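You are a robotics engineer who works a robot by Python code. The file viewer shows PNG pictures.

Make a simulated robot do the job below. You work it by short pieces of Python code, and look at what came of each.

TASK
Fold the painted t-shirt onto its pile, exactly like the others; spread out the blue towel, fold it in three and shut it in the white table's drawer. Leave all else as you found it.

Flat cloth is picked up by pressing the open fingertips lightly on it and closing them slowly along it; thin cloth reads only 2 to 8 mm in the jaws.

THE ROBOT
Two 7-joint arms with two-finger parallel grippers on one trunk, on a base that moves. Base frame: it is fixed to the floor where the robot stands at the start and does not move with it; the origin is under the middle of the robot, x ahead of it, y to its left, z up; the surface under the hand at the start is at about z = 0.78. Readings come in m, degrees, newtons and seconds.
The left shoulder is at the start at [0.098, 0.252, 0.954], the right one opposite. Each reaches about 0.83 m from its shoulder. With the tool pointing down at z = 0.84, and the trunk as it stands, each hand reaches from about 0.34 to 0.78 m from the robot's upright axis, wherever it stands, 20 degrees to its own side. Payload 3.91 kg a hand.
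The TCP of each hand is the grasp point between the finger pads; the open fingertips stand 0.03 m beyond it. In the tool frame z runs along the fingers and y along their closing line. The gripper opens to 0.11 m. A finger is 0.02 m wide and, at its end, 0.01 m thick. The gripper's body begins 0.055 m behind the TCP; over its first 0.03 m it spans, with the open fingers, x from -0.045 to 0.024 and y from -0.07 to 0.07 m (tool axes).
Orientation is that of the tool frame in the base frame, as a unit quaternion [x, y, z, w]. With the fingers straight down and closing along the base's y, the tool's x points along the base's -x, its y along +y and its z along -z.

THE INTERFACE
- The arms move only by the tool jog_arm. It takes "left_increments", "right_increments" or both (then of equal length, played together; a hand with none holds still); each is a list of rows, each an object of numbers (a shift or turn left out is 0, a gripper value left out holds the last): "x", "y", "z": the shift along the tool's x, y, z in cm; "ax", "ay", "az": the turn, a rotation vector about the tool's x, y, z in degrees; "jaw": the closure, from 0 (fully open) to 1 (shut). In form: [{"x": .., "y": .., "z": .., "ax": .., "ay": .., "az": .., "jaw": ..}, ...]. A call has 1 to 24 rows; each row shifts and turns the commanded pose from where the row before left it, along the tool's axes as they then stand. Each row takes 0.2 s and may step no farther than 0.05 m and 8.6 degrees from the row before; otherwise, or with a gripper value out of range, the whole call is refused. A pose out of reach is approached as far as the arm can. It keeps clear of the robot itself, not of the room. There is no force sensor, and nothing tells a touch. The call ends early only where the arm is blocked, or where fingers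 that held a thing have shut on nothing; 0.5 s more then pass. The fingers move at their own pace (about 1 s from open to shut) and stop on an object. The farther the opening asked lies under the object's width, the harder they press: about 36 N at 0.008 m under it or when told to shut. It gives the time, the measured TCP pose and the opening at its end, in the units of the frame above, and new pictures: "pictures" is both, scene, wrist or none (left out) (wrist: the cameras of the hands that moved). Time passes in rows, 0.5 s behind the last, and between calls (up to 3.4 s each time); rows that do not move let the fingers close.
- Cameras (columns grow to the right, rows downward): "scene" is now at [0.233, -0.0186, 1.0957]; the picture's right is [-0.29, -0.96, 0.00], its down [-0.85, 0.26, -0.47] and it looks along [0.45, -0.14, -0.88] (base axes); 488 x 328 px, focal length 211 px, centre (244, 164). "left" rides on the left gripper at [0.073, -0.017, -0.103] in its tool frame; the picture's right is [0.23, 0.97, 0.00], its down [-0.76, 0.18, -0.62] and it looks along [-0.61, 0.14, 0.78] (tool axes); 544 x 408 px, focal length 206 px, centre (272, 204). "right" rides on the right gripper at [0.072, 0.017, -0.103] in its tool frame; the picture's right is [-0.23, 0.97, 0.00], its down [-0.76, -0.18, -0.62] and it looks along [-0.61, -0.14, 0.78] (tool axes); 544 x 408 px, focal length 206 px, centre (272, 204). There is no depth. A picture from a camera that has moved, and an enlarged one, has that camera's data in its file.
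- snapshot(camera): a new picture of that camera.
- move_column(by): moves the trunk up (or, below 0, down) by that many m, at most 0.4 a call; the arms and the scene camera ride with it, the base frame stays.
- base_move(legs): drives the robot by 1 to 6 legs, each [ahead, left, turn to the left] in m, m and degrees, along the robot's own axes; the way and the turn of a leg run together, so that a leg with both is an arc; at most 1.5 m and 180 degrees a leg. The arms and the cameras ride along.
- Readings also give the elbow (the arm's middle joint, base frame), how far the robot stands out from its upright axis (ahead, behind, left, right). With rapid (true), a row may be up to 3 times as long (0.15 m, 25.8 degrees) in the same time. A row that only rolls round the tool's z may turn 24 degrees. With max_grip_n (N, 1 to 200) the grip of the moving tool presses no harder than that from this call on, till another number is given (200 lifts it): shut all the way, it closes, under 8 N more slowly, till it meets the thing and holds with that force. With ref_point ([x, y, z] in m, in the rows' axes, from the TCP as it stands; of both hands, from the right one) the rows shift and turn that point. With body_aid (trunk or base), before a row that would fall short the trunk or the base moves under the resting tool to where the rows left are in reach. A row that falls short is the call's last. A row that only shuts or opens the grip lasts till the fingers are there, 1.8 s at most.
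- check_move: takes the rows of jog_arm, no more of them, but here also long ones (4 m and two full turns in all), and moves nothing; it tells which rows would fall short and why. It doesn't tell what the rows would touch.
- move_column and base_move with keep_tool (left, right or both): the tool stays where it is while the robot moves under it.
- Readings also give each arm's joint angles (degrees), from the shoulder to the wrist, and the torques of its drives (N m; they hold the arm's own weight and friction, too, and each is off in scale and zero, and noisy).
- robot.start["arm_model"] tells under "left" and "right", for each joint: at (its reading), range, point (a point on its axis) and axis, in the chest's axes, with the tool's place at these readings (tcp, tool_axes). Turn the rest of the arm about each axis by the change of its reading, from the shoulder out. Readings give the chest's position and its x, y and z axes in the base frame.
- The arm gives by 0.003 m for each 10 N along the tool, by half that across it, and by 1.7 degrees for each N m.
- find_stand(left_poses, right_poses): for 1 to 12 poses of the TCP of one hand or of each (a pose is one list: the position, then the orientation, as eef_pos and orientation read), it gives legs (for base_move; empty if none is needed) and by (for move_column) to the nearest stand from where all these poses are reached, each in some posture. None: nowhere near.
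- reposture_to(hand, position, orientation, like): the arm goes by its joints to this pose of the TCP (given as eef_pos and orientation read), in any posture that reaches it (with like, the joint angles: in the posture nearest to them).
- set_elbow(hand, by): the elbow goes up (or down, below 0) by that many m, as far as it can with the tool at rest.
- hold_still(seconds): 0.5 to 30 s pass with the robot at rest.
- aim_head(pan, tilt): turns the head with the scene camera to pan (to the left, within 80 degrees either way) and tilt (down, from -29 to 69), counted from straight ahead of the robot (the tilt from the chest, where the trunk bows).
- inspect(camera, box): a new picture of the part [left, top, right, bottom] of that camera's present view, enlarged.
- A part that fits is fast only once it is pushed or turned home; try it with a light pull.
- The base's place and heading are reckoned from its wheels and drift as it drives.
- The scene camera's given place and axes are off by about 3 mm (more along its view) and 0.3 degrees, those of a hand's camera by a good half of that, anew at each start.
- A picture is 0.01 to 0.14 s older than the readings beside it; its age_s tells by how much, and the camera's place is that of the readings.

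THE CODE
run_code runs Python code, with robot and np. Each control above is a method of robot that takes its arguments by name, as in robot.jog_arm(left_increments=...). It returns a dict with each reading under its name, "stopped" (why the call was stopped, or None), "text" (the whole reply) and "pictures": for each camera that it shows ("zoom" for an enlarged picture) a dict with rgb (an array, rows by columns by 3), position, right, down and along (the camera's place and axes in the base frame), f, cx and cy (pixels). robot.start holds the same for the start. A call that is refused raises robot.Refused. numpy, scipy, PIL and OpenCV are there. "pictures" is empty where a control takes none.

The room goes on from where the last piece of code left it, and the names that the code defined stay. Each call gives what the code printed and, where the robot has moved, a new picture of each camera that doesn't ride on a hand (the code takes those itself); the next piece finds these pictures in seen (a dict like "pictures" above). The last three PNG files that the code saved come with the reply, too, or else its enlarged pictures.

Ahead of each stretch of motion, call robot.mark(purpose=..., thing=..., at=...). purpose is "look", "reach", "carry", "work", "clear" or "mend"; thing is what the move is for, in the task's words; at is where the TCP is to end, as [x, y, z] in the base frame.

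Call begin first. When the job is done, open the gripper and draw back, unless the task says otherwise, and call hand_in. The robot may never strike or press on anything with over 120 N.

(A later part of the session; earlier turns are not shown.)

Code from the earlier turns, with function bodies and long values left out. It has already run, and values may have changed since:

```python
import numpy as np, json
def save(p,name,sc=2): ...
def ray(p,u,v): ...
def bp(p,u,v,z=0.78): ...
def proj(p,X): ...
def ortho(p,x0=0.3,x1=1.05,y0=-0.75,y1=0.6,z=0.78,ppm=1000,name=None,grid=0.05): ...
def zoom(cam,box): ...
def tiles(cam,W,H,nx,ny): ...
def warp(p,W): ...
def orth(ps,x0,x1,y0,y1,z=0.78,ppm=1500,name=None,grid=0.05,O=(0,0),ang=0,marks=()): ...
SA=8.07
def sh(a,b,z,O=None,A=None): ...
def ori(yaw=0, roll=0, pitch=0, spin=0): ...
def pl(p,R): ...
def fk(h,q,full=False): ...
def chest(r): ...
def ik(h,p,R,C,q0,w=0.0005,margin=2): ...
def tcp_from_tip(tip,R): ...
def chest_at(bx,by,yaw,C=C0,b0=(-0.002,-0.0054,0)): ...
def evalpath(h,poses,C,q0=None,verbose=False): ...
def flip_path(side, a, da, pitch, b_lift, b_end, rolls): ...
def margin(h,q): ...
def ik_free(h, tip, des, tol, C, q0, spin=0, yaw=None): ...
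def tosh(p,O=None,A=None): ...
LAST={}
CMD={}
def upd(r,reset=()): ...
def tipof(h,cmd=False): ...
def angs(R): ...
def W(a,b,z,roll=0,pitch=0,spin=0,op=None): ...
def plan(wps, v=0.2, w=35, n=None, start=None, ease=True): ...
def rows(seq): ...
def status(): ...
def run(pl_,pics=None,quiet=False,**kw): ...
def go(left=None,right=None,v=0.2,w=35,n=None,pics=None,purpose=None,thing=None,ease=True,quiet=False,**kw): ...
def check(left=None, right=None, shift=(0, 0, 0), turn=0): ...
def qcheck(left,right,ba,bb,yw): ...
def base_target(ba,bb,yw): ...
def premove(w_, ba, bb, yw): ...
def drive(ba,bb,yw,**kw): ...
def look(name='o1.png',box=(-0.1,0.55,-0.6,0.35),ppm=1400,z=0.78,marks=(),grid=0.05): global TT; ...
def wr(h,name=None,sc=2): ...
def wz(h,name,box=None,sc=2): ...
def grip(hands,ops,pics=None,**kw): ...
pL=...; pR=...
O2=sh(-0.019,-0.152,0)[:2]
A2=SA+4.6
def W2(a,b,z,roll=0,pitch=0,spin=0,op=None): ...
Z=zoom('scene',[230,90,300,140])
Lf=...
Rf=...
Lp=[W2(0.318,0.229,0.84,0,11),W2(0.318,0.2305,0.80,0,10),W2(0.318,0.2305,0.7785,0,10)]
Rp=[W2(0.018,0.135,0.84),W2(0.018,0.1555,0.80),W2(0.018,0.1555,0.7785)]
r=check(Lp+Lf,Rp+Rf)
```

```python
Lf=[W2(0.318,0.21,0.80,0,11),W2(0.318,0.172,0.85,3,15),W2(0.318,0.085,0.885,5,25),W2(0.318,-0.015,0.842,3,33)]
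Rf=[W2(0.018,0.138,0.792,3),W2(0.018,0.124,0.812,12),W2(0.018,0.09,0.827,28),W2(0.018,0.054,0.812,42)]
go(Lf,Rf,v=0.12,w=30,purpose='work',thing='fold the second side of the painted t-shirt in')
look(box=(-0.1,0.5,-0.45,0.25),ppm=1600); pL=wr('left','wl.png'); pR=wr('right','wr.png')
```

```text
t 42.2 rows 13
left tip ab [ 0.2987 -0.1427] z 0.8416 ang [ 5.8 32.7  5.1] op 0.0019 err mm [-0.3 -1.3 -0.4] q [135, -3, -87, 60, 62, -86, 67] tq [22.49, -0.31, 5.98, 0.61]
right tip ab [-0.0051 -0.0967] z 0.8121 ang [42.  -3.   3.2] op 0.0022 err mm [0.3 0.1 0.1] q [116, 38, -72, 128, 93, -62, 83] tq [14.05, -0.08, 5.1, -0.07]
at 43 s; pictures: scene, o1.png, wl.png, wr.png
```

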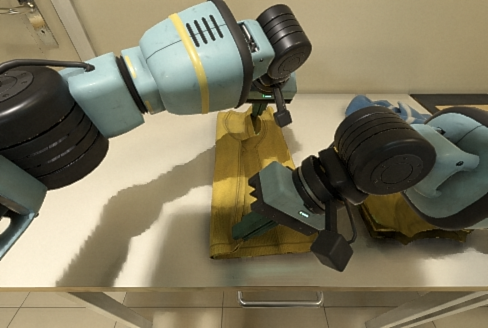

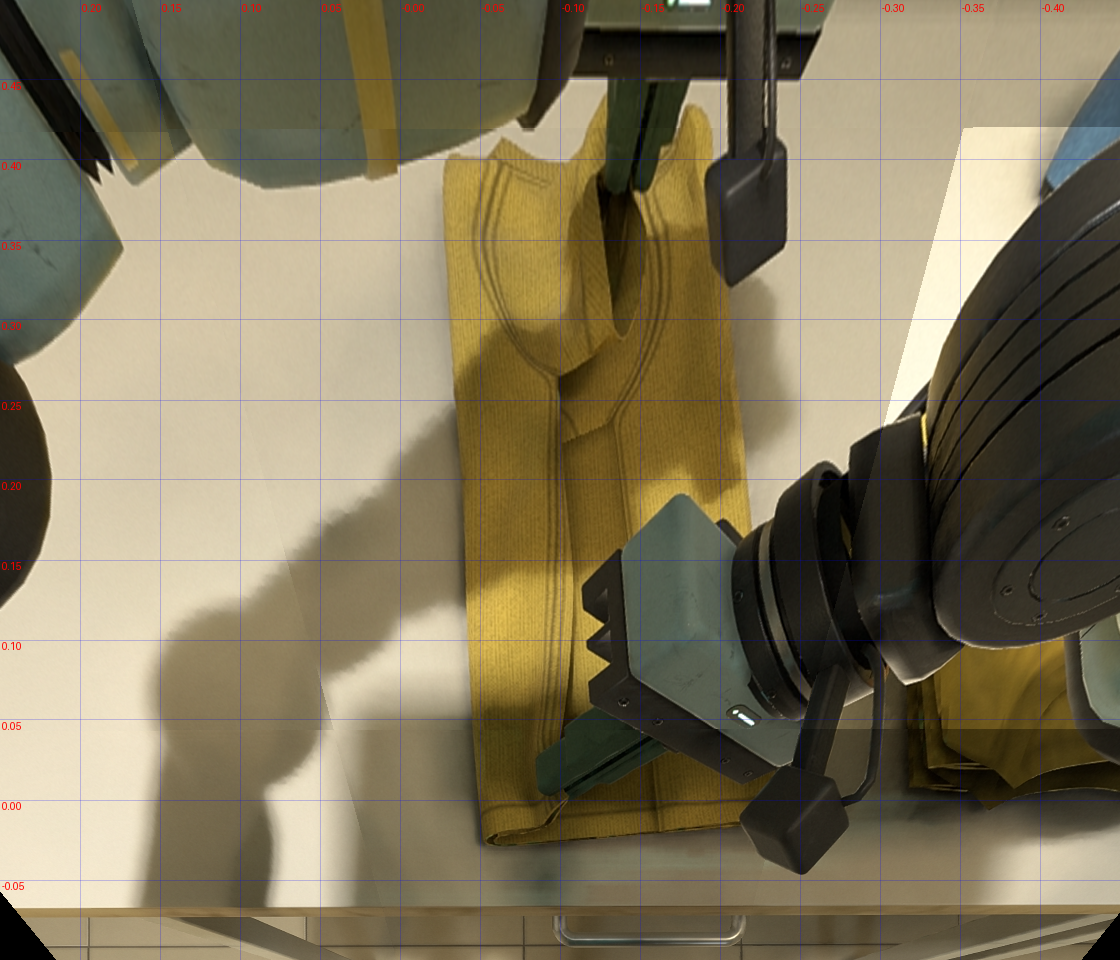

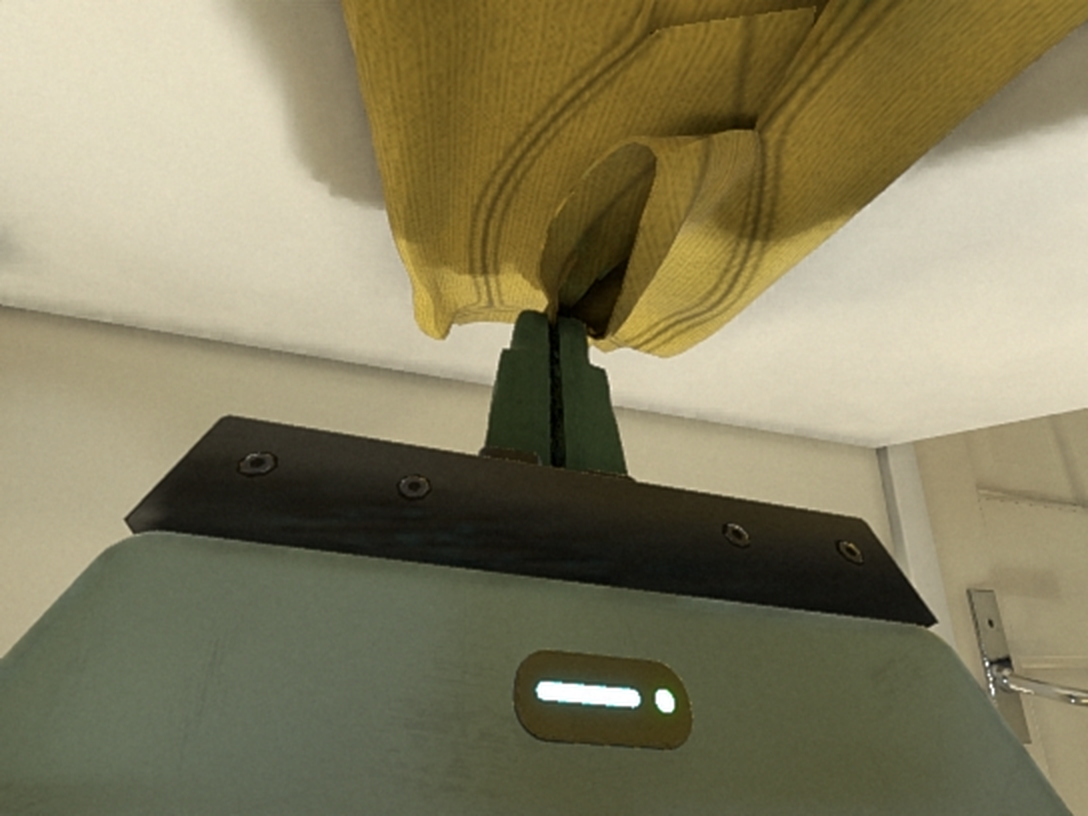

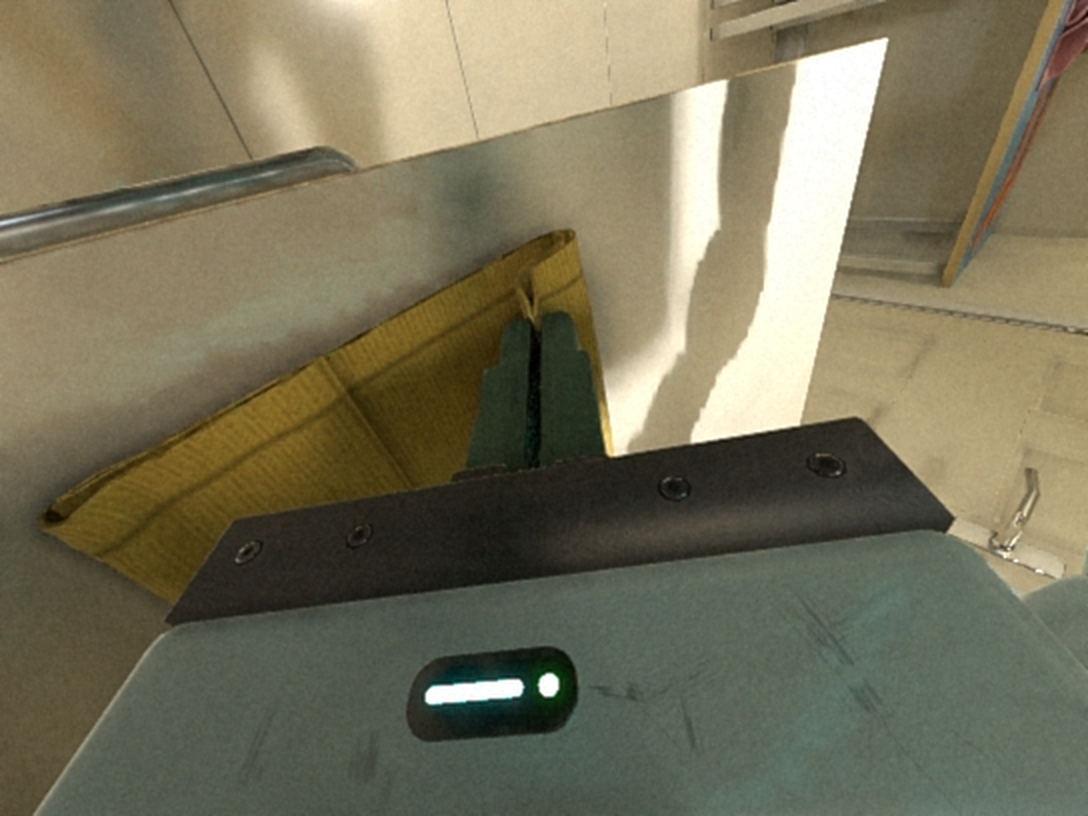

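```python
Lf=[W2(0.318,-0.036,0.818,2,34),W2(0.318,-0.046,0.801,2,35)]
Rf=[W2(0.018,0.041,0.805,44),W2(0.018,0.033,0.798,45)]
r=check(Lf,Rf)
go(Lf,Rf,v=0.08,w=30,purpose='work',thing='fold the second side of the painted t-shirt in',quiet=True)
Lf=[W2(0.318,-0.047,0.803,2,35,0,0.022),W2(0.316,-0.056,0.815,0,35,0,0.03),W2(0.31,-0.05,0.86,-3,33)]
Rf=[W2(0.018,0.031,0.802,45,0,0,0.018),W2(0.018,0.012,0.816,44,0,0,0.03),W2(0.02,-0.03,0.87,35,0)]
r=check(Lf,Rf)
go(Lf,Rf,v=0.08,w=30,purpose='clear',thing='painted t-shirt, both sides folded')
look(box=(-0.1,0.5,-0.45,0.25),ppm=1600); pL=wr('left','wl.png'); pR=wr('right','wr.png')
```

```text
every row is in reach
every row is in reach
t 46.9 rows 8
left tip ab [ 0.2943 -0.1778] z 0.8596 ang [ 0.1 32.9  5.6] op 0.0291 err mm [ 0.4 -0.8 -0.4] q [135, -6, -83, 57, 63, -84, 69] tq [22.81, -0.6, 6.01, 0.89]
right tip ab [ 0.0032 -0.1809] z 0.8699 ang [35.1 -2.6  3.6] op 0.0313 err mm [-0.1 -0.7 -0.1] q [124, 48, -66, 127, 109, -74, 76] tq [12.49, 0.05, 5.08, -1.33]
at 47 s; pictures: scene, o1.png, wl.png, wr.png
```

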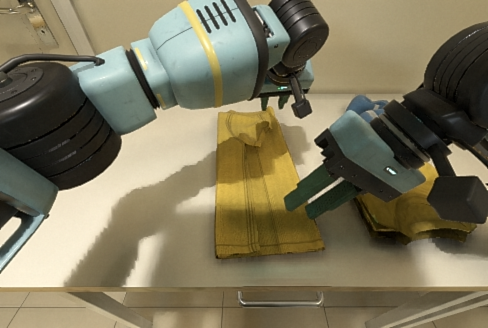

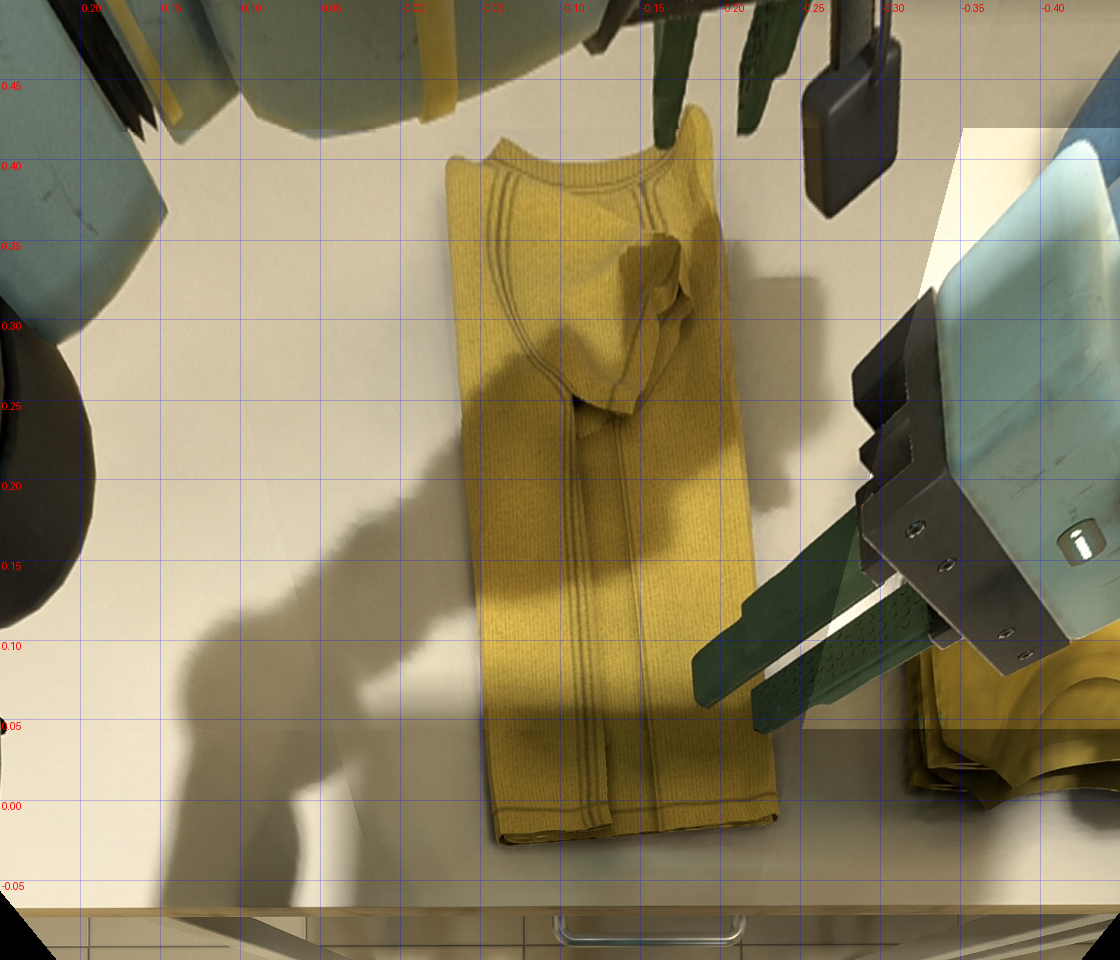

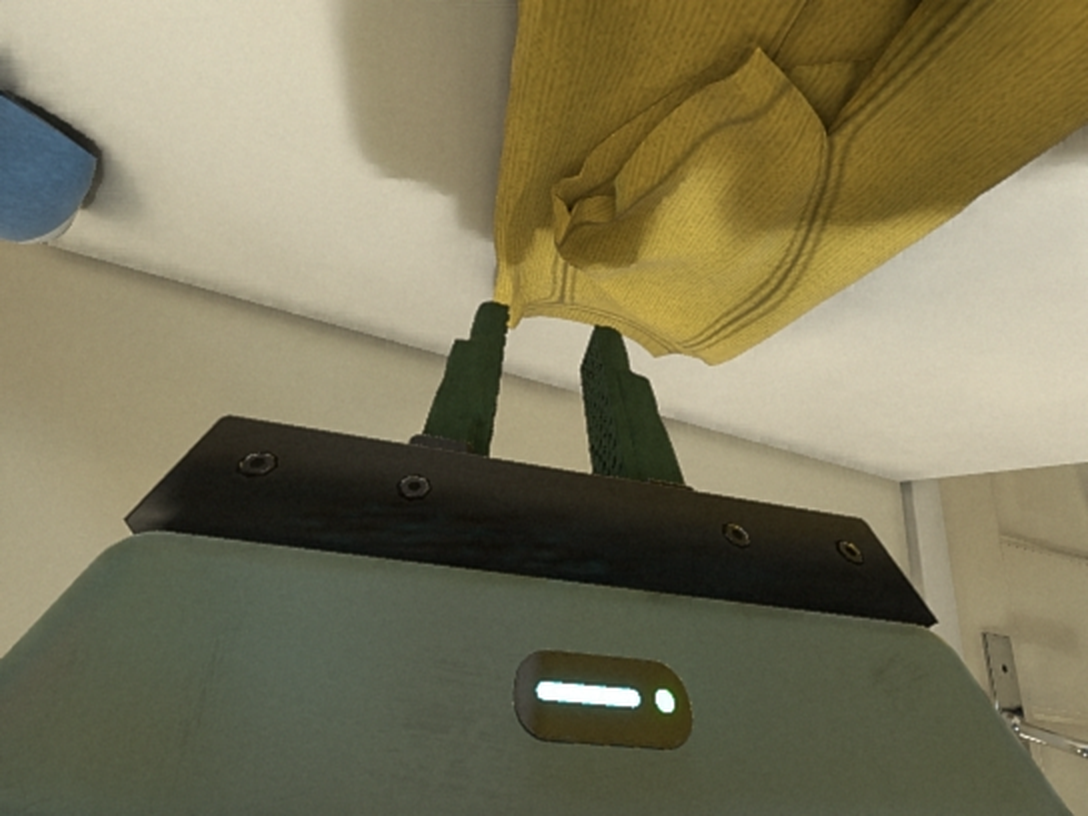

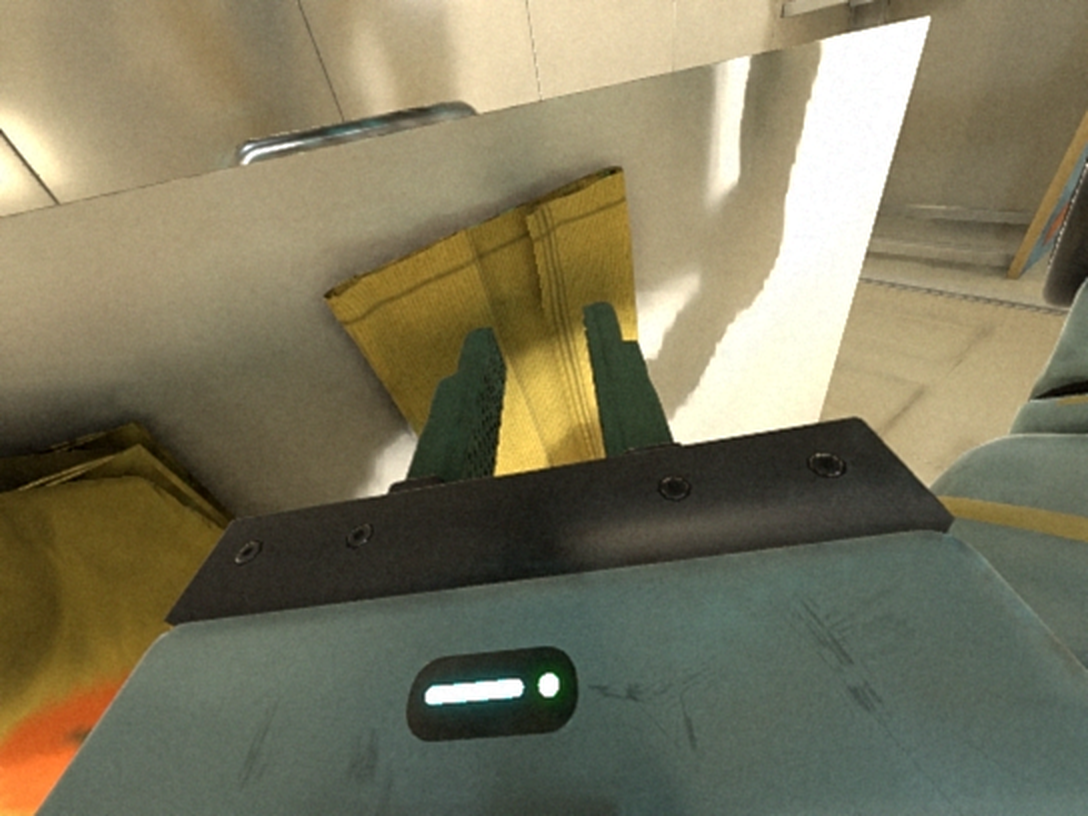

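```python
Zs=zoom('scene',[210,95,295,155]); save(Zs,'z1.png',2.5)
Zl=zoom('left',[225,10,425,190]); save(Zl,'z2.png',2.5)
def tri(obs):
    A=np.zeros((3,3)); b=np.zeros(3)
    for p,u,v in obs:
        o,d=ray(p,u,v); d=d/np.linalg.norm(d); M=np.eye(3)-np.outer(d,d); A+=M; b+=M@o
    X=np.linalg.solve(A,b); res=[np.linalg.norm(np.cross(X-ray(p,u,v)[0],ray(p,u,v)[1]/np.linalg.norm(ray(p,u,v)[1]))) for p,u,v in obs]
    return X,np.round(res,4)
```

```text
at 47 s; pictures: z1.png, z2.png
```

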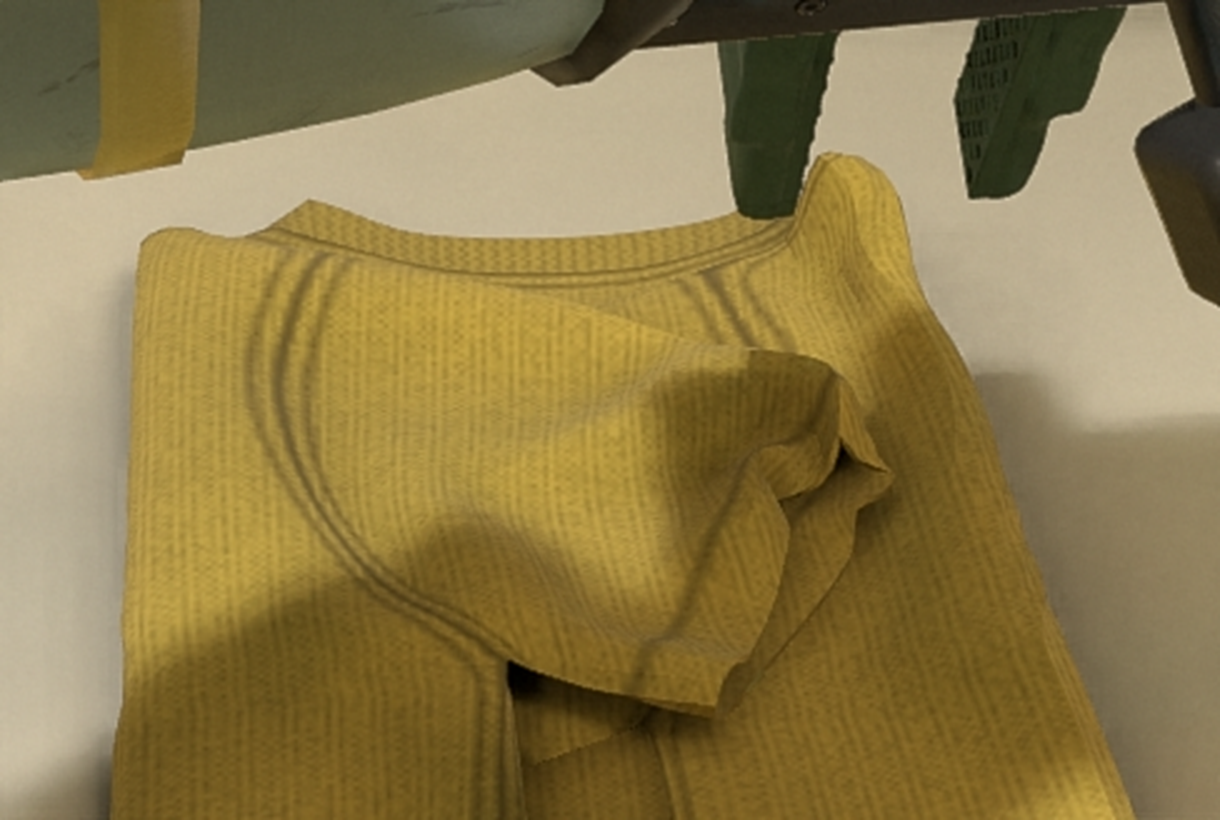

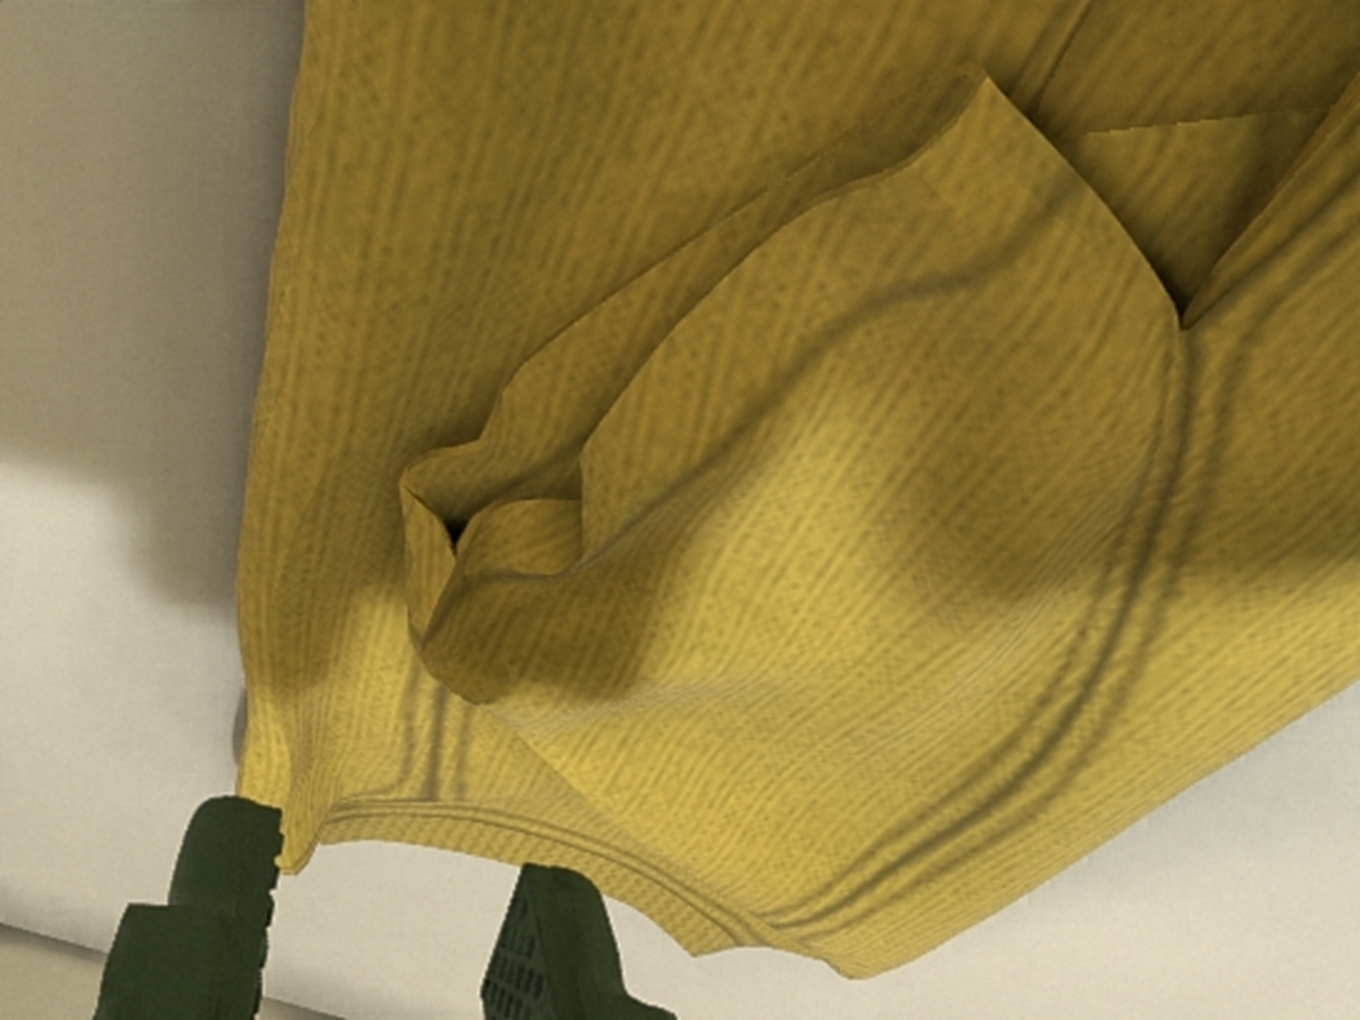

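```python
def t2(X): return np.r_[tosh(X,O2,A2),X[2]].round(4)
for nm,a,b in [('cuff seam top',(838,375),(425,645)),('tip',(892,475),(403,480)),('lower corner',(718,710),(985,75)),('armpit',(510,660),(1183,325)),('shoulder corner',(828,153),(290,875)),('left collar tip',(310,200),(695,956)),('kink',(778,500),(583,455))]:
    X,res=tri([(Zs,a[0]/2.5,a[1]/2.5),(Zl,b[0]/2.5,b[1]/2.5)]); print(nm,t2(X),res)
```

```text
cuff seam top [ 0.341 -0.049  0.793] [0.0011 0.0011]
tip [ 0.3205 -0.0585  0.7822] [0.0025 0.0025]
lower corner [ 0.2446 -0.0134  0.7903] [0.002 0.002]
armpit [0.2586 0.022  0.792 ] [0.0019 0.0019]
shoulder corner [ 0.4357 -0.0622  0.7885] [0.0002 0.0002]
left collar tip [0.4529 0.0526 0.7718] [0.0001 0.0001]
kink [ 0.3026 -0.0338  0.7891] [0.0041 0.0041]
at 47 s; pictures: none, as the robot has not moved
```

```python
D=0.082
for ro in (15,25,32):
    Lp=[W2(0.30,0.075,0.86,-ro,10,-60),W2(0.41-D,0.06,0.83,-ro,0,-90),W2(0.41-D,0.06,0.78,-ro,0,-90)]
    Rp=[W2(0.06,0,0.80),W2(0.06-D,0,0.78),W2(0.06-D,0,0.83),W2(0.2,-0.06,0.86,ro,0,45),W2(0.41-D,-0.06,0.83,ro,0,90),W2(0.41-D,-0.06,0.78,ro,0,90)]
    Lp=[Lp[0]]*3+Lp
    print(ro); check(Lp,Rp)
C=chest(LAST)
evalpath('left',[(tcp_from_tip(t,R),R) for t,R,o in Lp[2:]],C,np.array(LAST['left_joint angles']),True);
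evalpath('right',[(tcp_from_tip(t,R),R) for t,R,o in Rp],C,np.array(LAST['right_joint angles']),True);
```

```text
15
every row is in reach
25
every row is in reach
32
every row is in reach
left [0.735 0.067 0.885] [124.  23. -66.  72.  90. -79.  -5.] 0.0 0.0 [0.44 0.32 0.94]
left [0.735 0.067 0.885] [124.  23. -66.  72.  90. -79.  -5.] 0.0 0.0 [0.44 0.32 0.94]
left [0.771 0.06  0.855] [125.  10. -64.  44.  95. -86. -52.] 0.0 0.0 [0.46 0.25 0.95]
left [0.771 0.06  0.805] [120.  11. -65.  46.  94. -82. -54.] 0.0 0.0 [0.46 0.25 0.92]
right [ 0.526 -0.073  0.83 ] [134.  22. -85. 110.  98. -95.  85.] 0.0 0.0 [ 0.54 -0.38  0.99]
right [ 0.446 -0.09   0.81 ] [133.  23. -85. 127.  98. -92. 100.] 0.0 0.0 [ 0.54 -0.39  0.98]
right [ 0.446 -0.09   0.86 ] [138.  22. -80. 124. 105. -96.  99.] 0.0 0.0 [ 0.53 -0.38  1.01]
right [ 0.679 -0.116  0.885] [124.  32. -66.  84. 105. -87.   4.] 0.0 0.0 [ 0.52 -0.44  0.94]
right [ 0.804 -0.088  0.855] [130.   6. -68.  24. 102. -92. -74.] 0.0 0.0 [ 0.54 -0.29  0.97]
right [ 0.804 -0.088  0.805] [125.   8. -69.  28. 101. -88. -74.] 0.0 0.0 [ 0.54 -0.3   0.94]
at 47 s; pictures: scene
```

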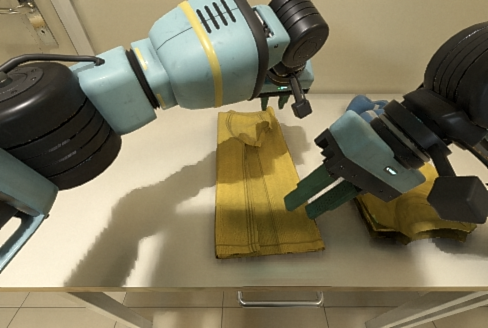

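```python
Rp=[W2(0.055,-0.005,0.83,8,0,0,0.07),W2(0.06,0,0.80,0,0,0,0.08),W2(0.06,0,0.7815)]
Lp=[W2(0.315,0.02,0.865,-8,20,-30),W2(0.325,0.055,0.86,-13,7,-65),W2(0.33,0.062,0.85,-15,0,-90,0.04)]
r=check(Lp,Rp)
go(left=Lp,right=Rp,v=0.14,w=40,purpose='reach',thing='painted t-shirt (hem and left shoulder)')
wr('right','wr.png'); 
```

```text
every row is in reach
t 49.9 rows 13
left tip ab [ 0.3049 -0.0646] z 0.8500 ang [-15.1   1.1 -85.6] op 0.0388 err mm [ 0.1 -0.9  0. ] q [135, -4, -72, 22, 89, -95, -58] tq [25.65, -0.7, 2.6, 3.57]
right tip ab [ 0.0411 -0.1475] z 0.7833 ang [0.3 0.  4.7] op 0.0802 err mm [ 0.3 -0.3  1.8] q [132, 22, -86, 111, 96, -94, 85] tq [14.36, -0.23, 4.4, -0.9]
at 50 s; pictures: scene, wr.png
```

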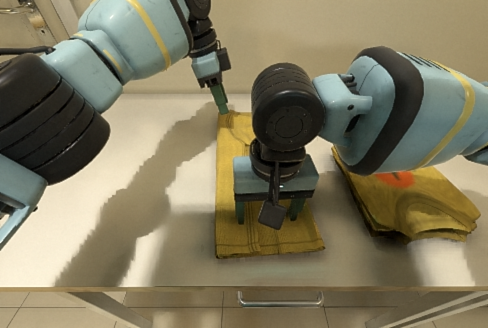

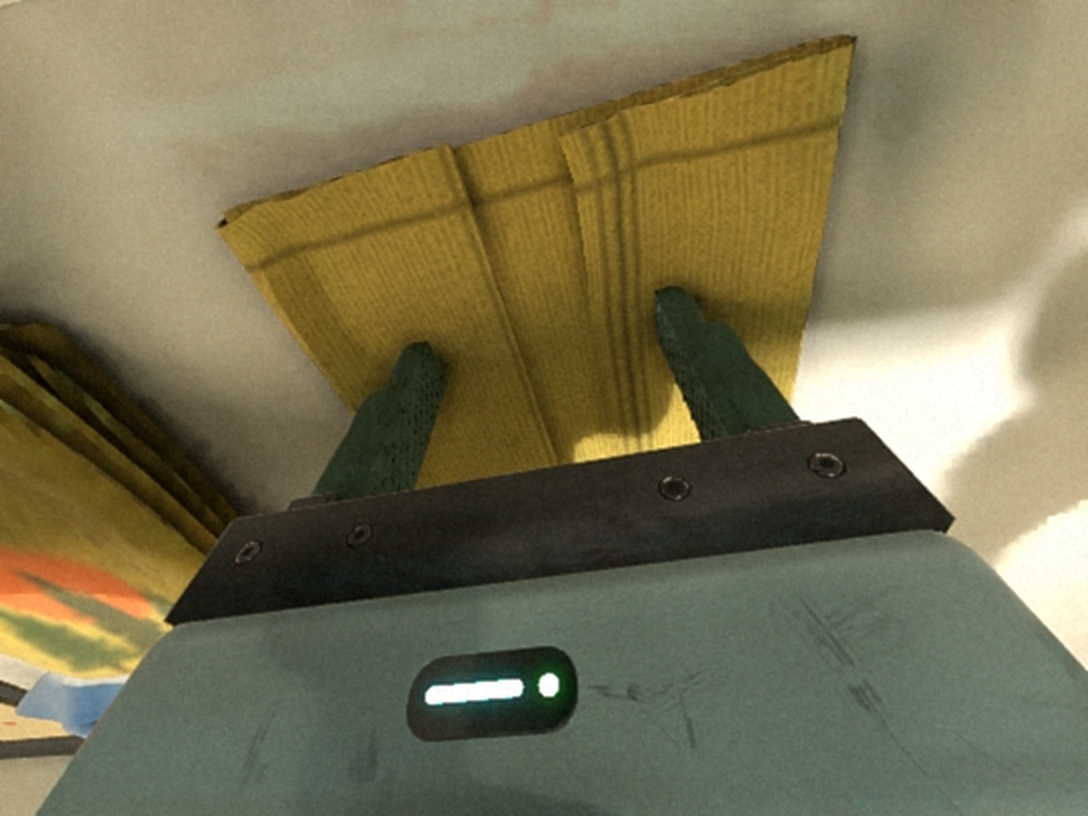

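```python
go(right=[W2(0.06-D,0,0.7815)],v=0.06,purpose='work',thing='slide the painted t-shirt to the table edge')
wr('right','wr.png'); look(box=(-0.15,0.45,-0.45,0.25),ppm=1600);
```

```text
t 51.8 rows 8
left tip ab [ 0.3052 -0.064 ] z 0.8495 ang [-15.    1.2 -85.5] op 0.0388 err mm [ 0.3 -0.2 -0.5] q [135, -4, -72, 22, 89, -95, -58] tq [25.21, -0.52, 2.37, 3.34]
right tip ab [-0.0389 -0.1537] z 0.7835 ang [0.1 0.3 4.7] op 0.0802 err mm [2.  0.4 2. ] q [133, 23, -84, 126, 98, -93, 100] tq [12.63, 0.1, 3.91, -0.71]
at 53 s; pictures: scene, wr.png, o1.png
```

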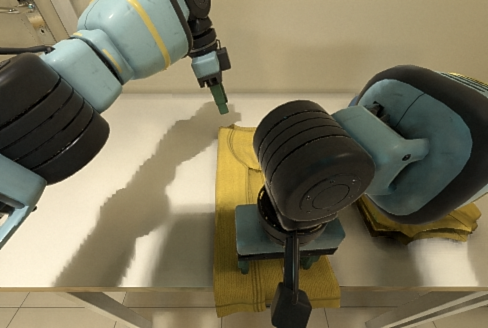

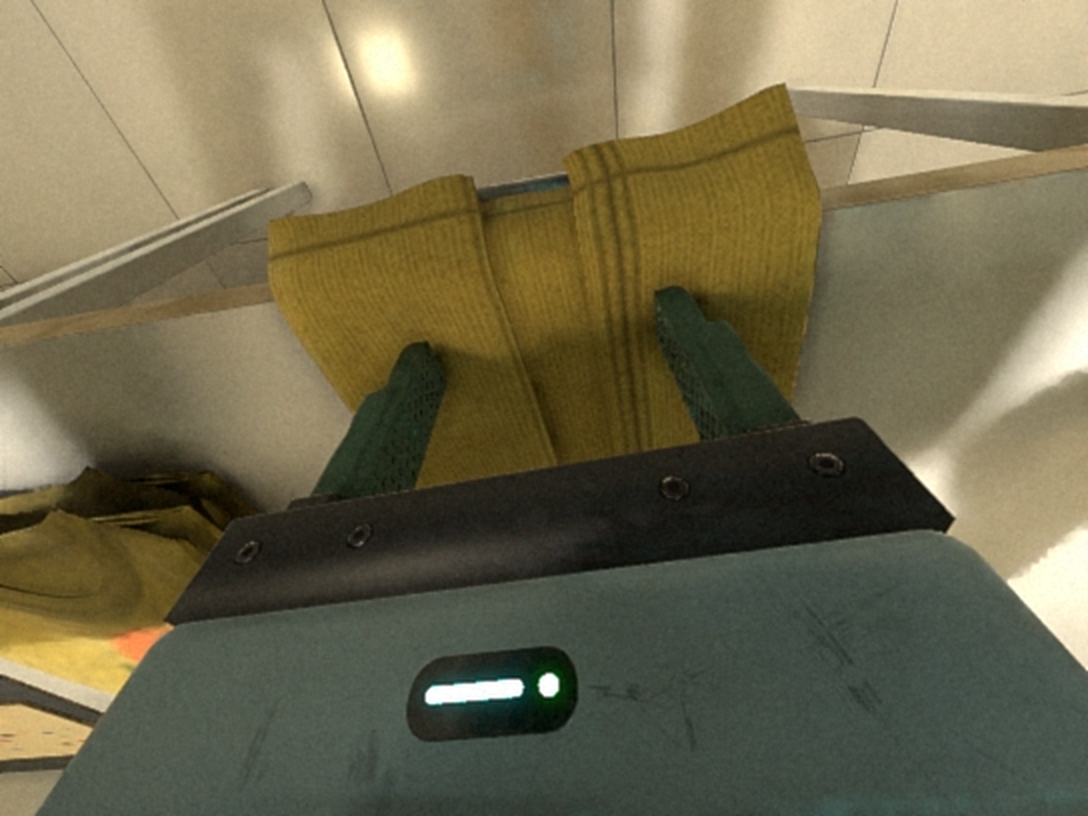

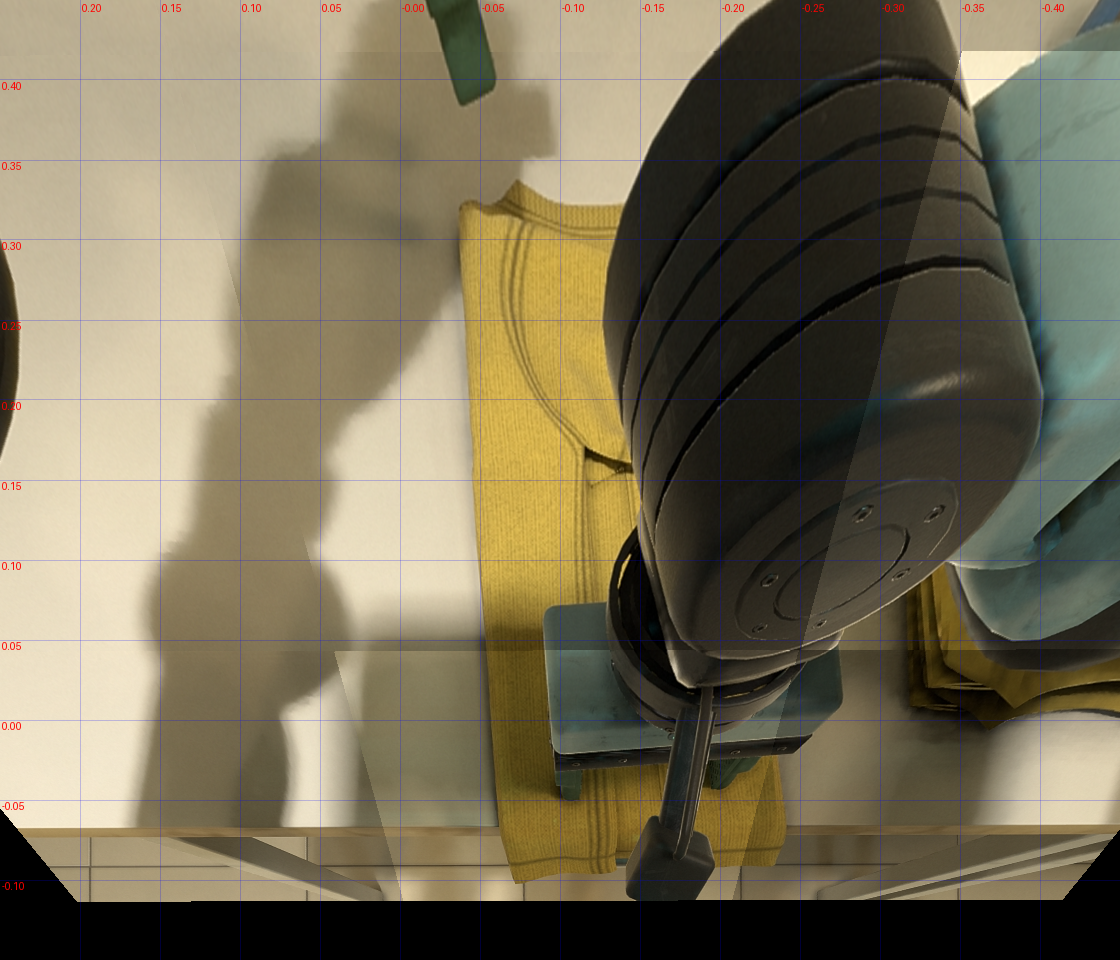

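```python
Rp=[W2(0.06-D,0,0.82,0,0,0),W2(0.12,-0.04,0.865,8,0,35),W2(0.28,-0.062,0.865,18,0,78),W2(0.33,-0.062,0.85,20,0,90,0.045)]
r=check(None,Rp)
go(right=Rp,v=0.2,w=40,purpose='reach',thing='painted t-shirt (right shoulder)')
pR=wr('right'); pL=wr('left'); look(box=(-0.15,0.45,-0.45,0.25),ppm=1600);
orth(pL,0.24,0.40,-0.12,0.13,z=0.785,ppm=4000,name='o2.png',O=O2,ang=A2,grid=0.02)
orth(pR,0.24,0.40,-0.12,0.13,z=0.785,ppm=4000,name='o3.png',O=O2,ang=A2,grid=0.02)
```

```text
right hand would fall short: row 4 (row 4: the arm is stretched; short by 0.005 m and 1.0 degrees; no clear posture reaches the last pose from here; it does with the base 0.1 m ahead and 0.0 to the left; it does with the tool turned by [3.0, -14.0, -5.0] degrees about the base axes; with body_aid the robot looks for a place from which the rows are in reach)
t 56.0 rows 14
left tip ab [ 0.3052 -0.0642] z 0.8499 ang [-15.    1.2 -85.5] op 0.0388 err mm [ 0.3 -0.4 -0.1] q [135, -4, -72, 22, 89, -95, -58] tq [24.62, -0.19, 2.37, 3.65]
right tip ab [ 0.3102 -0.1887] z 0.8516 ang [20.  -1.6 93.4] op 0.0452 err mm [-4.4 -2.   1.6] q [136, -5, -68, 8, 90, -98, -78] tq [21.64, 0.0, 0.9, 2.25]
at 56 s; pictures: scene, o1.png, o2.png, o3.png
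```

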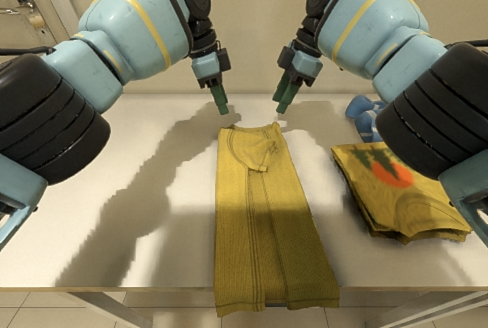

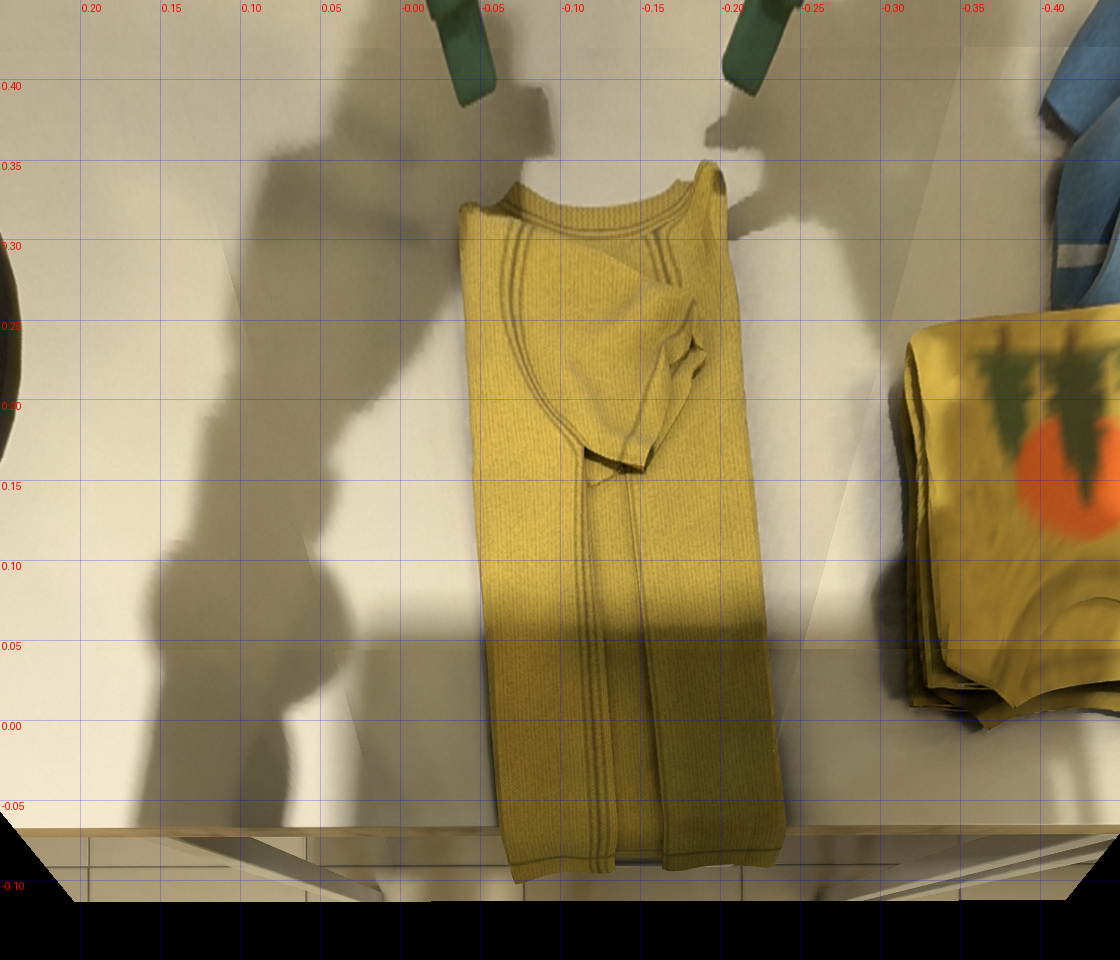

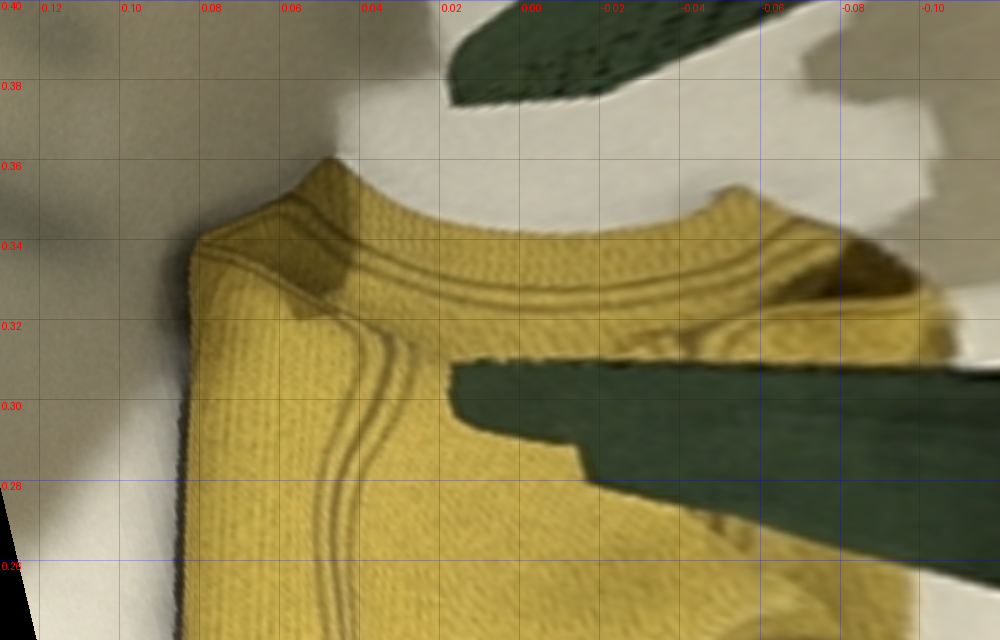

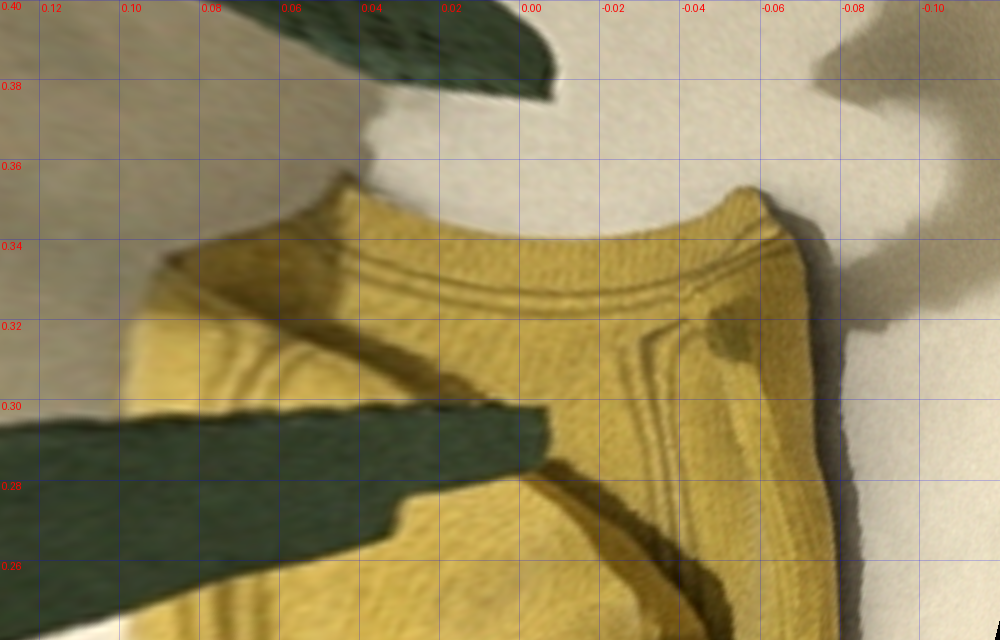

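```python
print(robot.check_move(right_increments=[{'x':0.0}])['text'])
CMDsave=CMD['right']; upd({},('right',))
for ro in (20,26):
  for pi in (0,-2):
    print(ro,pi); check([W2(0.337,0.068,0.80,-15,pi,-90),W2(0.337,0.068,0.782,-15,pi,-90)],[W2(0.335,-0.047,0.80,ro,pi,90),W2(0.335,-0.064,0.783,ro,pi,90)])
```

```text
every row is in reach
20 0
right hand would fall short: row 1 (row 1: the arm is stretched; short by 0.019 m and 0.0 degrees; another posture of the arm reaches the last pose; with body_aid the robot looks for a place from which the rows are in reach)
20 -2
right hand would fall short: row 1, 2 (row 1: the arm is stretched; short by 0.046 m and 2.0 degrees; the last pose is in reach with the trunk moved by -0.05 m; with body_aid the robot looks for a place from which the rows are in reach)
26 0
every row is in reach
26 -2
right hand would fall short: row 1, 2 (row 1: the arm is stretched; short by 0.037 m and 4.0 degrees; the last pose is in reach with the trunk moved by -0.05 m; with body_aid the robot looks for a place from which the rows are in reach)
at 56 s; pictures: scene
```

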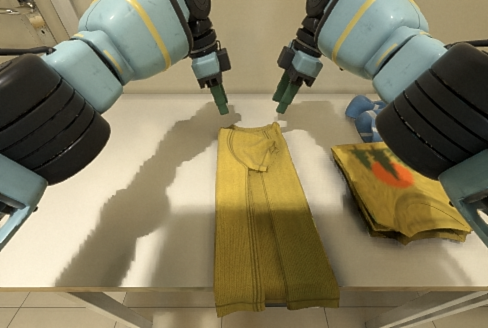

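```python
robot.mark(purpose='reach',thing='painted t-shirt (both shoulders)',at=[round(float(x),3) for x in tcp_from_tip(*W2(0.337,0.068,0.782,-15,-2,-90)[:2])])
r=drive(-0.376,-0.12,0,keep_tool='both')
pR=wr('right'); pL=wr('left')
orth(pL,0.24,0.40,-0.12,0.13,z=0.785,ppm=4000,name='o2.png',O=O2,ang=A2,grid=0.02)
orth(pR,0.24,0.40,-0.12,0.13,z=0.785,ppm=4000,name='o3.png',O=O2,ang=A2,grid=0.02)
r=check([W2(0.337,0.068,0.80,-15,-2,-90),W2(0.337,0.068,0.782,-15,-2,-90)],[W2(0.335,-0.047,0.80,18,-2,90),W2(0.335,-0.064,0.783,18,-2,90)])
```

```text
leg [ 0.03  -0.014 -0.23 ] None [0.0791, -0.0945, 8.2] [-0.405 -0.106] [0.78, 0.32, 0.31, 0.31]
left tip ab [ 0.3047 -0.0635] z 0.8499 ang [-14.9   1.3 -85.5] op 0.0388 err mm [0. 0. 0.] q [134, -1, -72, 28, 89, -95, -55] tq [24.66, -0.9, 2.81, 3.47]
right tip ab [ 0.3112 -0.1874] z 0.8529 ang [20.  -1.5 93.5] op 0.0452 err mm [0. 0. 0.] q [138, -8, -70, 1, 92, -98, -81] tq [21.38, 0.25, 0.54, 1.81]
right hand would fall short: row 1, 2 (row 1: the arm is stretched; short by 0.036 m and 3.0 degrees; the last pose is in reach with the trunk moved by -0.05 m; with body_aid the robot looks for a place from which the rows are in reach)
at 57 s; pictures: scene, o2.png, o3.png
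```

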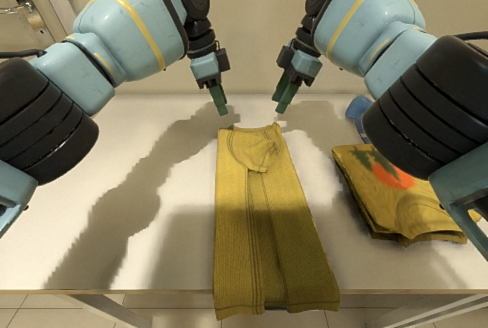

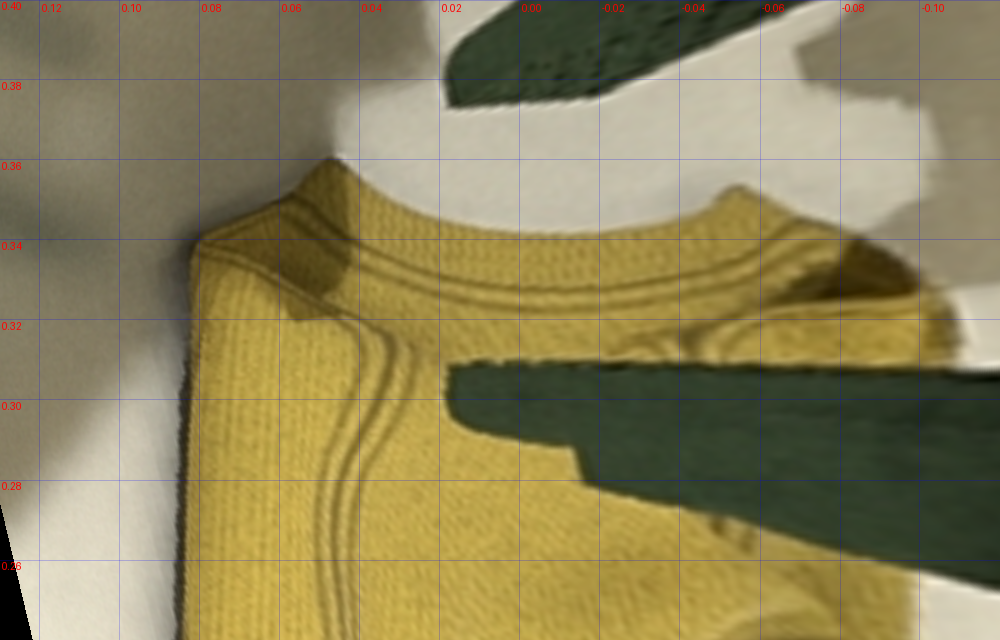

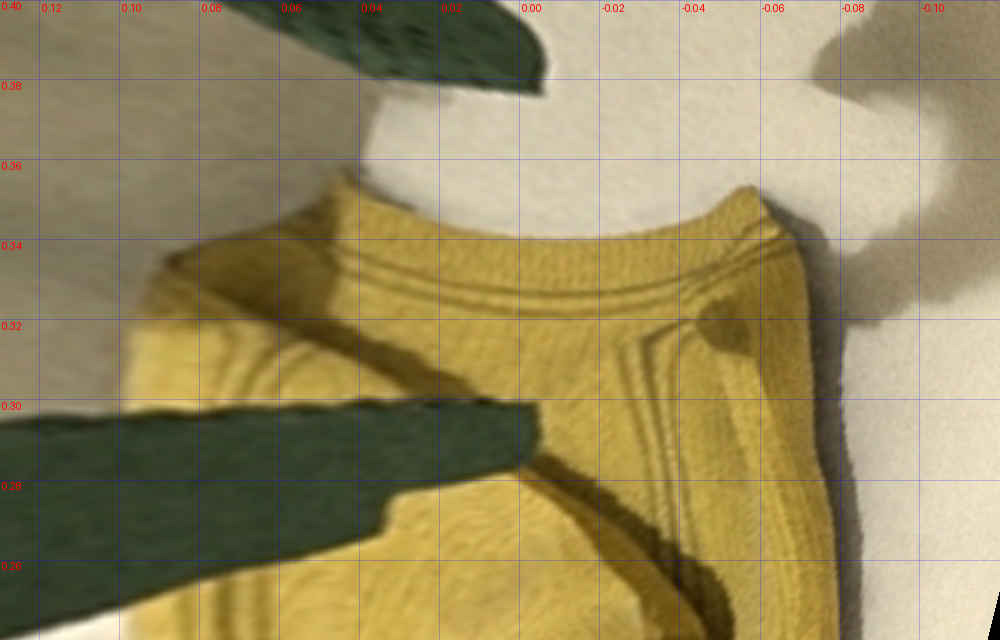

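```python
print(r['text'][:0])
Lp=[W2(0.305,0.066,0.825,-15,-2,-90,0.04)]; Rp=[W2(0.303,-0.036,0.825,18,-2,90,0.04)]
r=check(Lp,Rp)
Lp=[W2(0.30,0.066,0.825,-15,2,-90,0.04)]; Rp=[W2(0.30,-0.04,0.825,18,2,90,0.04)]
r=check(Lp,Rp)
print(LAST['trunk travel left (down, up)'],LAST['chest position'],LAST['chest axes'])
```

```text
right hand would fall short: row 1 (row 1: joint 4 at its end (1 is at the shoulder); short by 0.042 m and 3.0 degrees; another posture of the arm reaches the last pose; with body_aid the robot looks for a place from which the rows are in reach)
right hand would fall short: row 1 (row 1: joint 4 at its end (1 is at the shoulder); short by 0.044 m and 3.0 degrees; another posture of the arm reaches the last pose; with body_aid the robot looks for a place from which the rows are in reach)
[-0.211, 0.303] [0.1602, -0.084, 0.9645] [[0.7767, 0.1106, -0.62], [-0.1411, 0.99, -0.0001], [0.6138, 0.0876, 0.7846]]
at 57 s; pictures: scene
```

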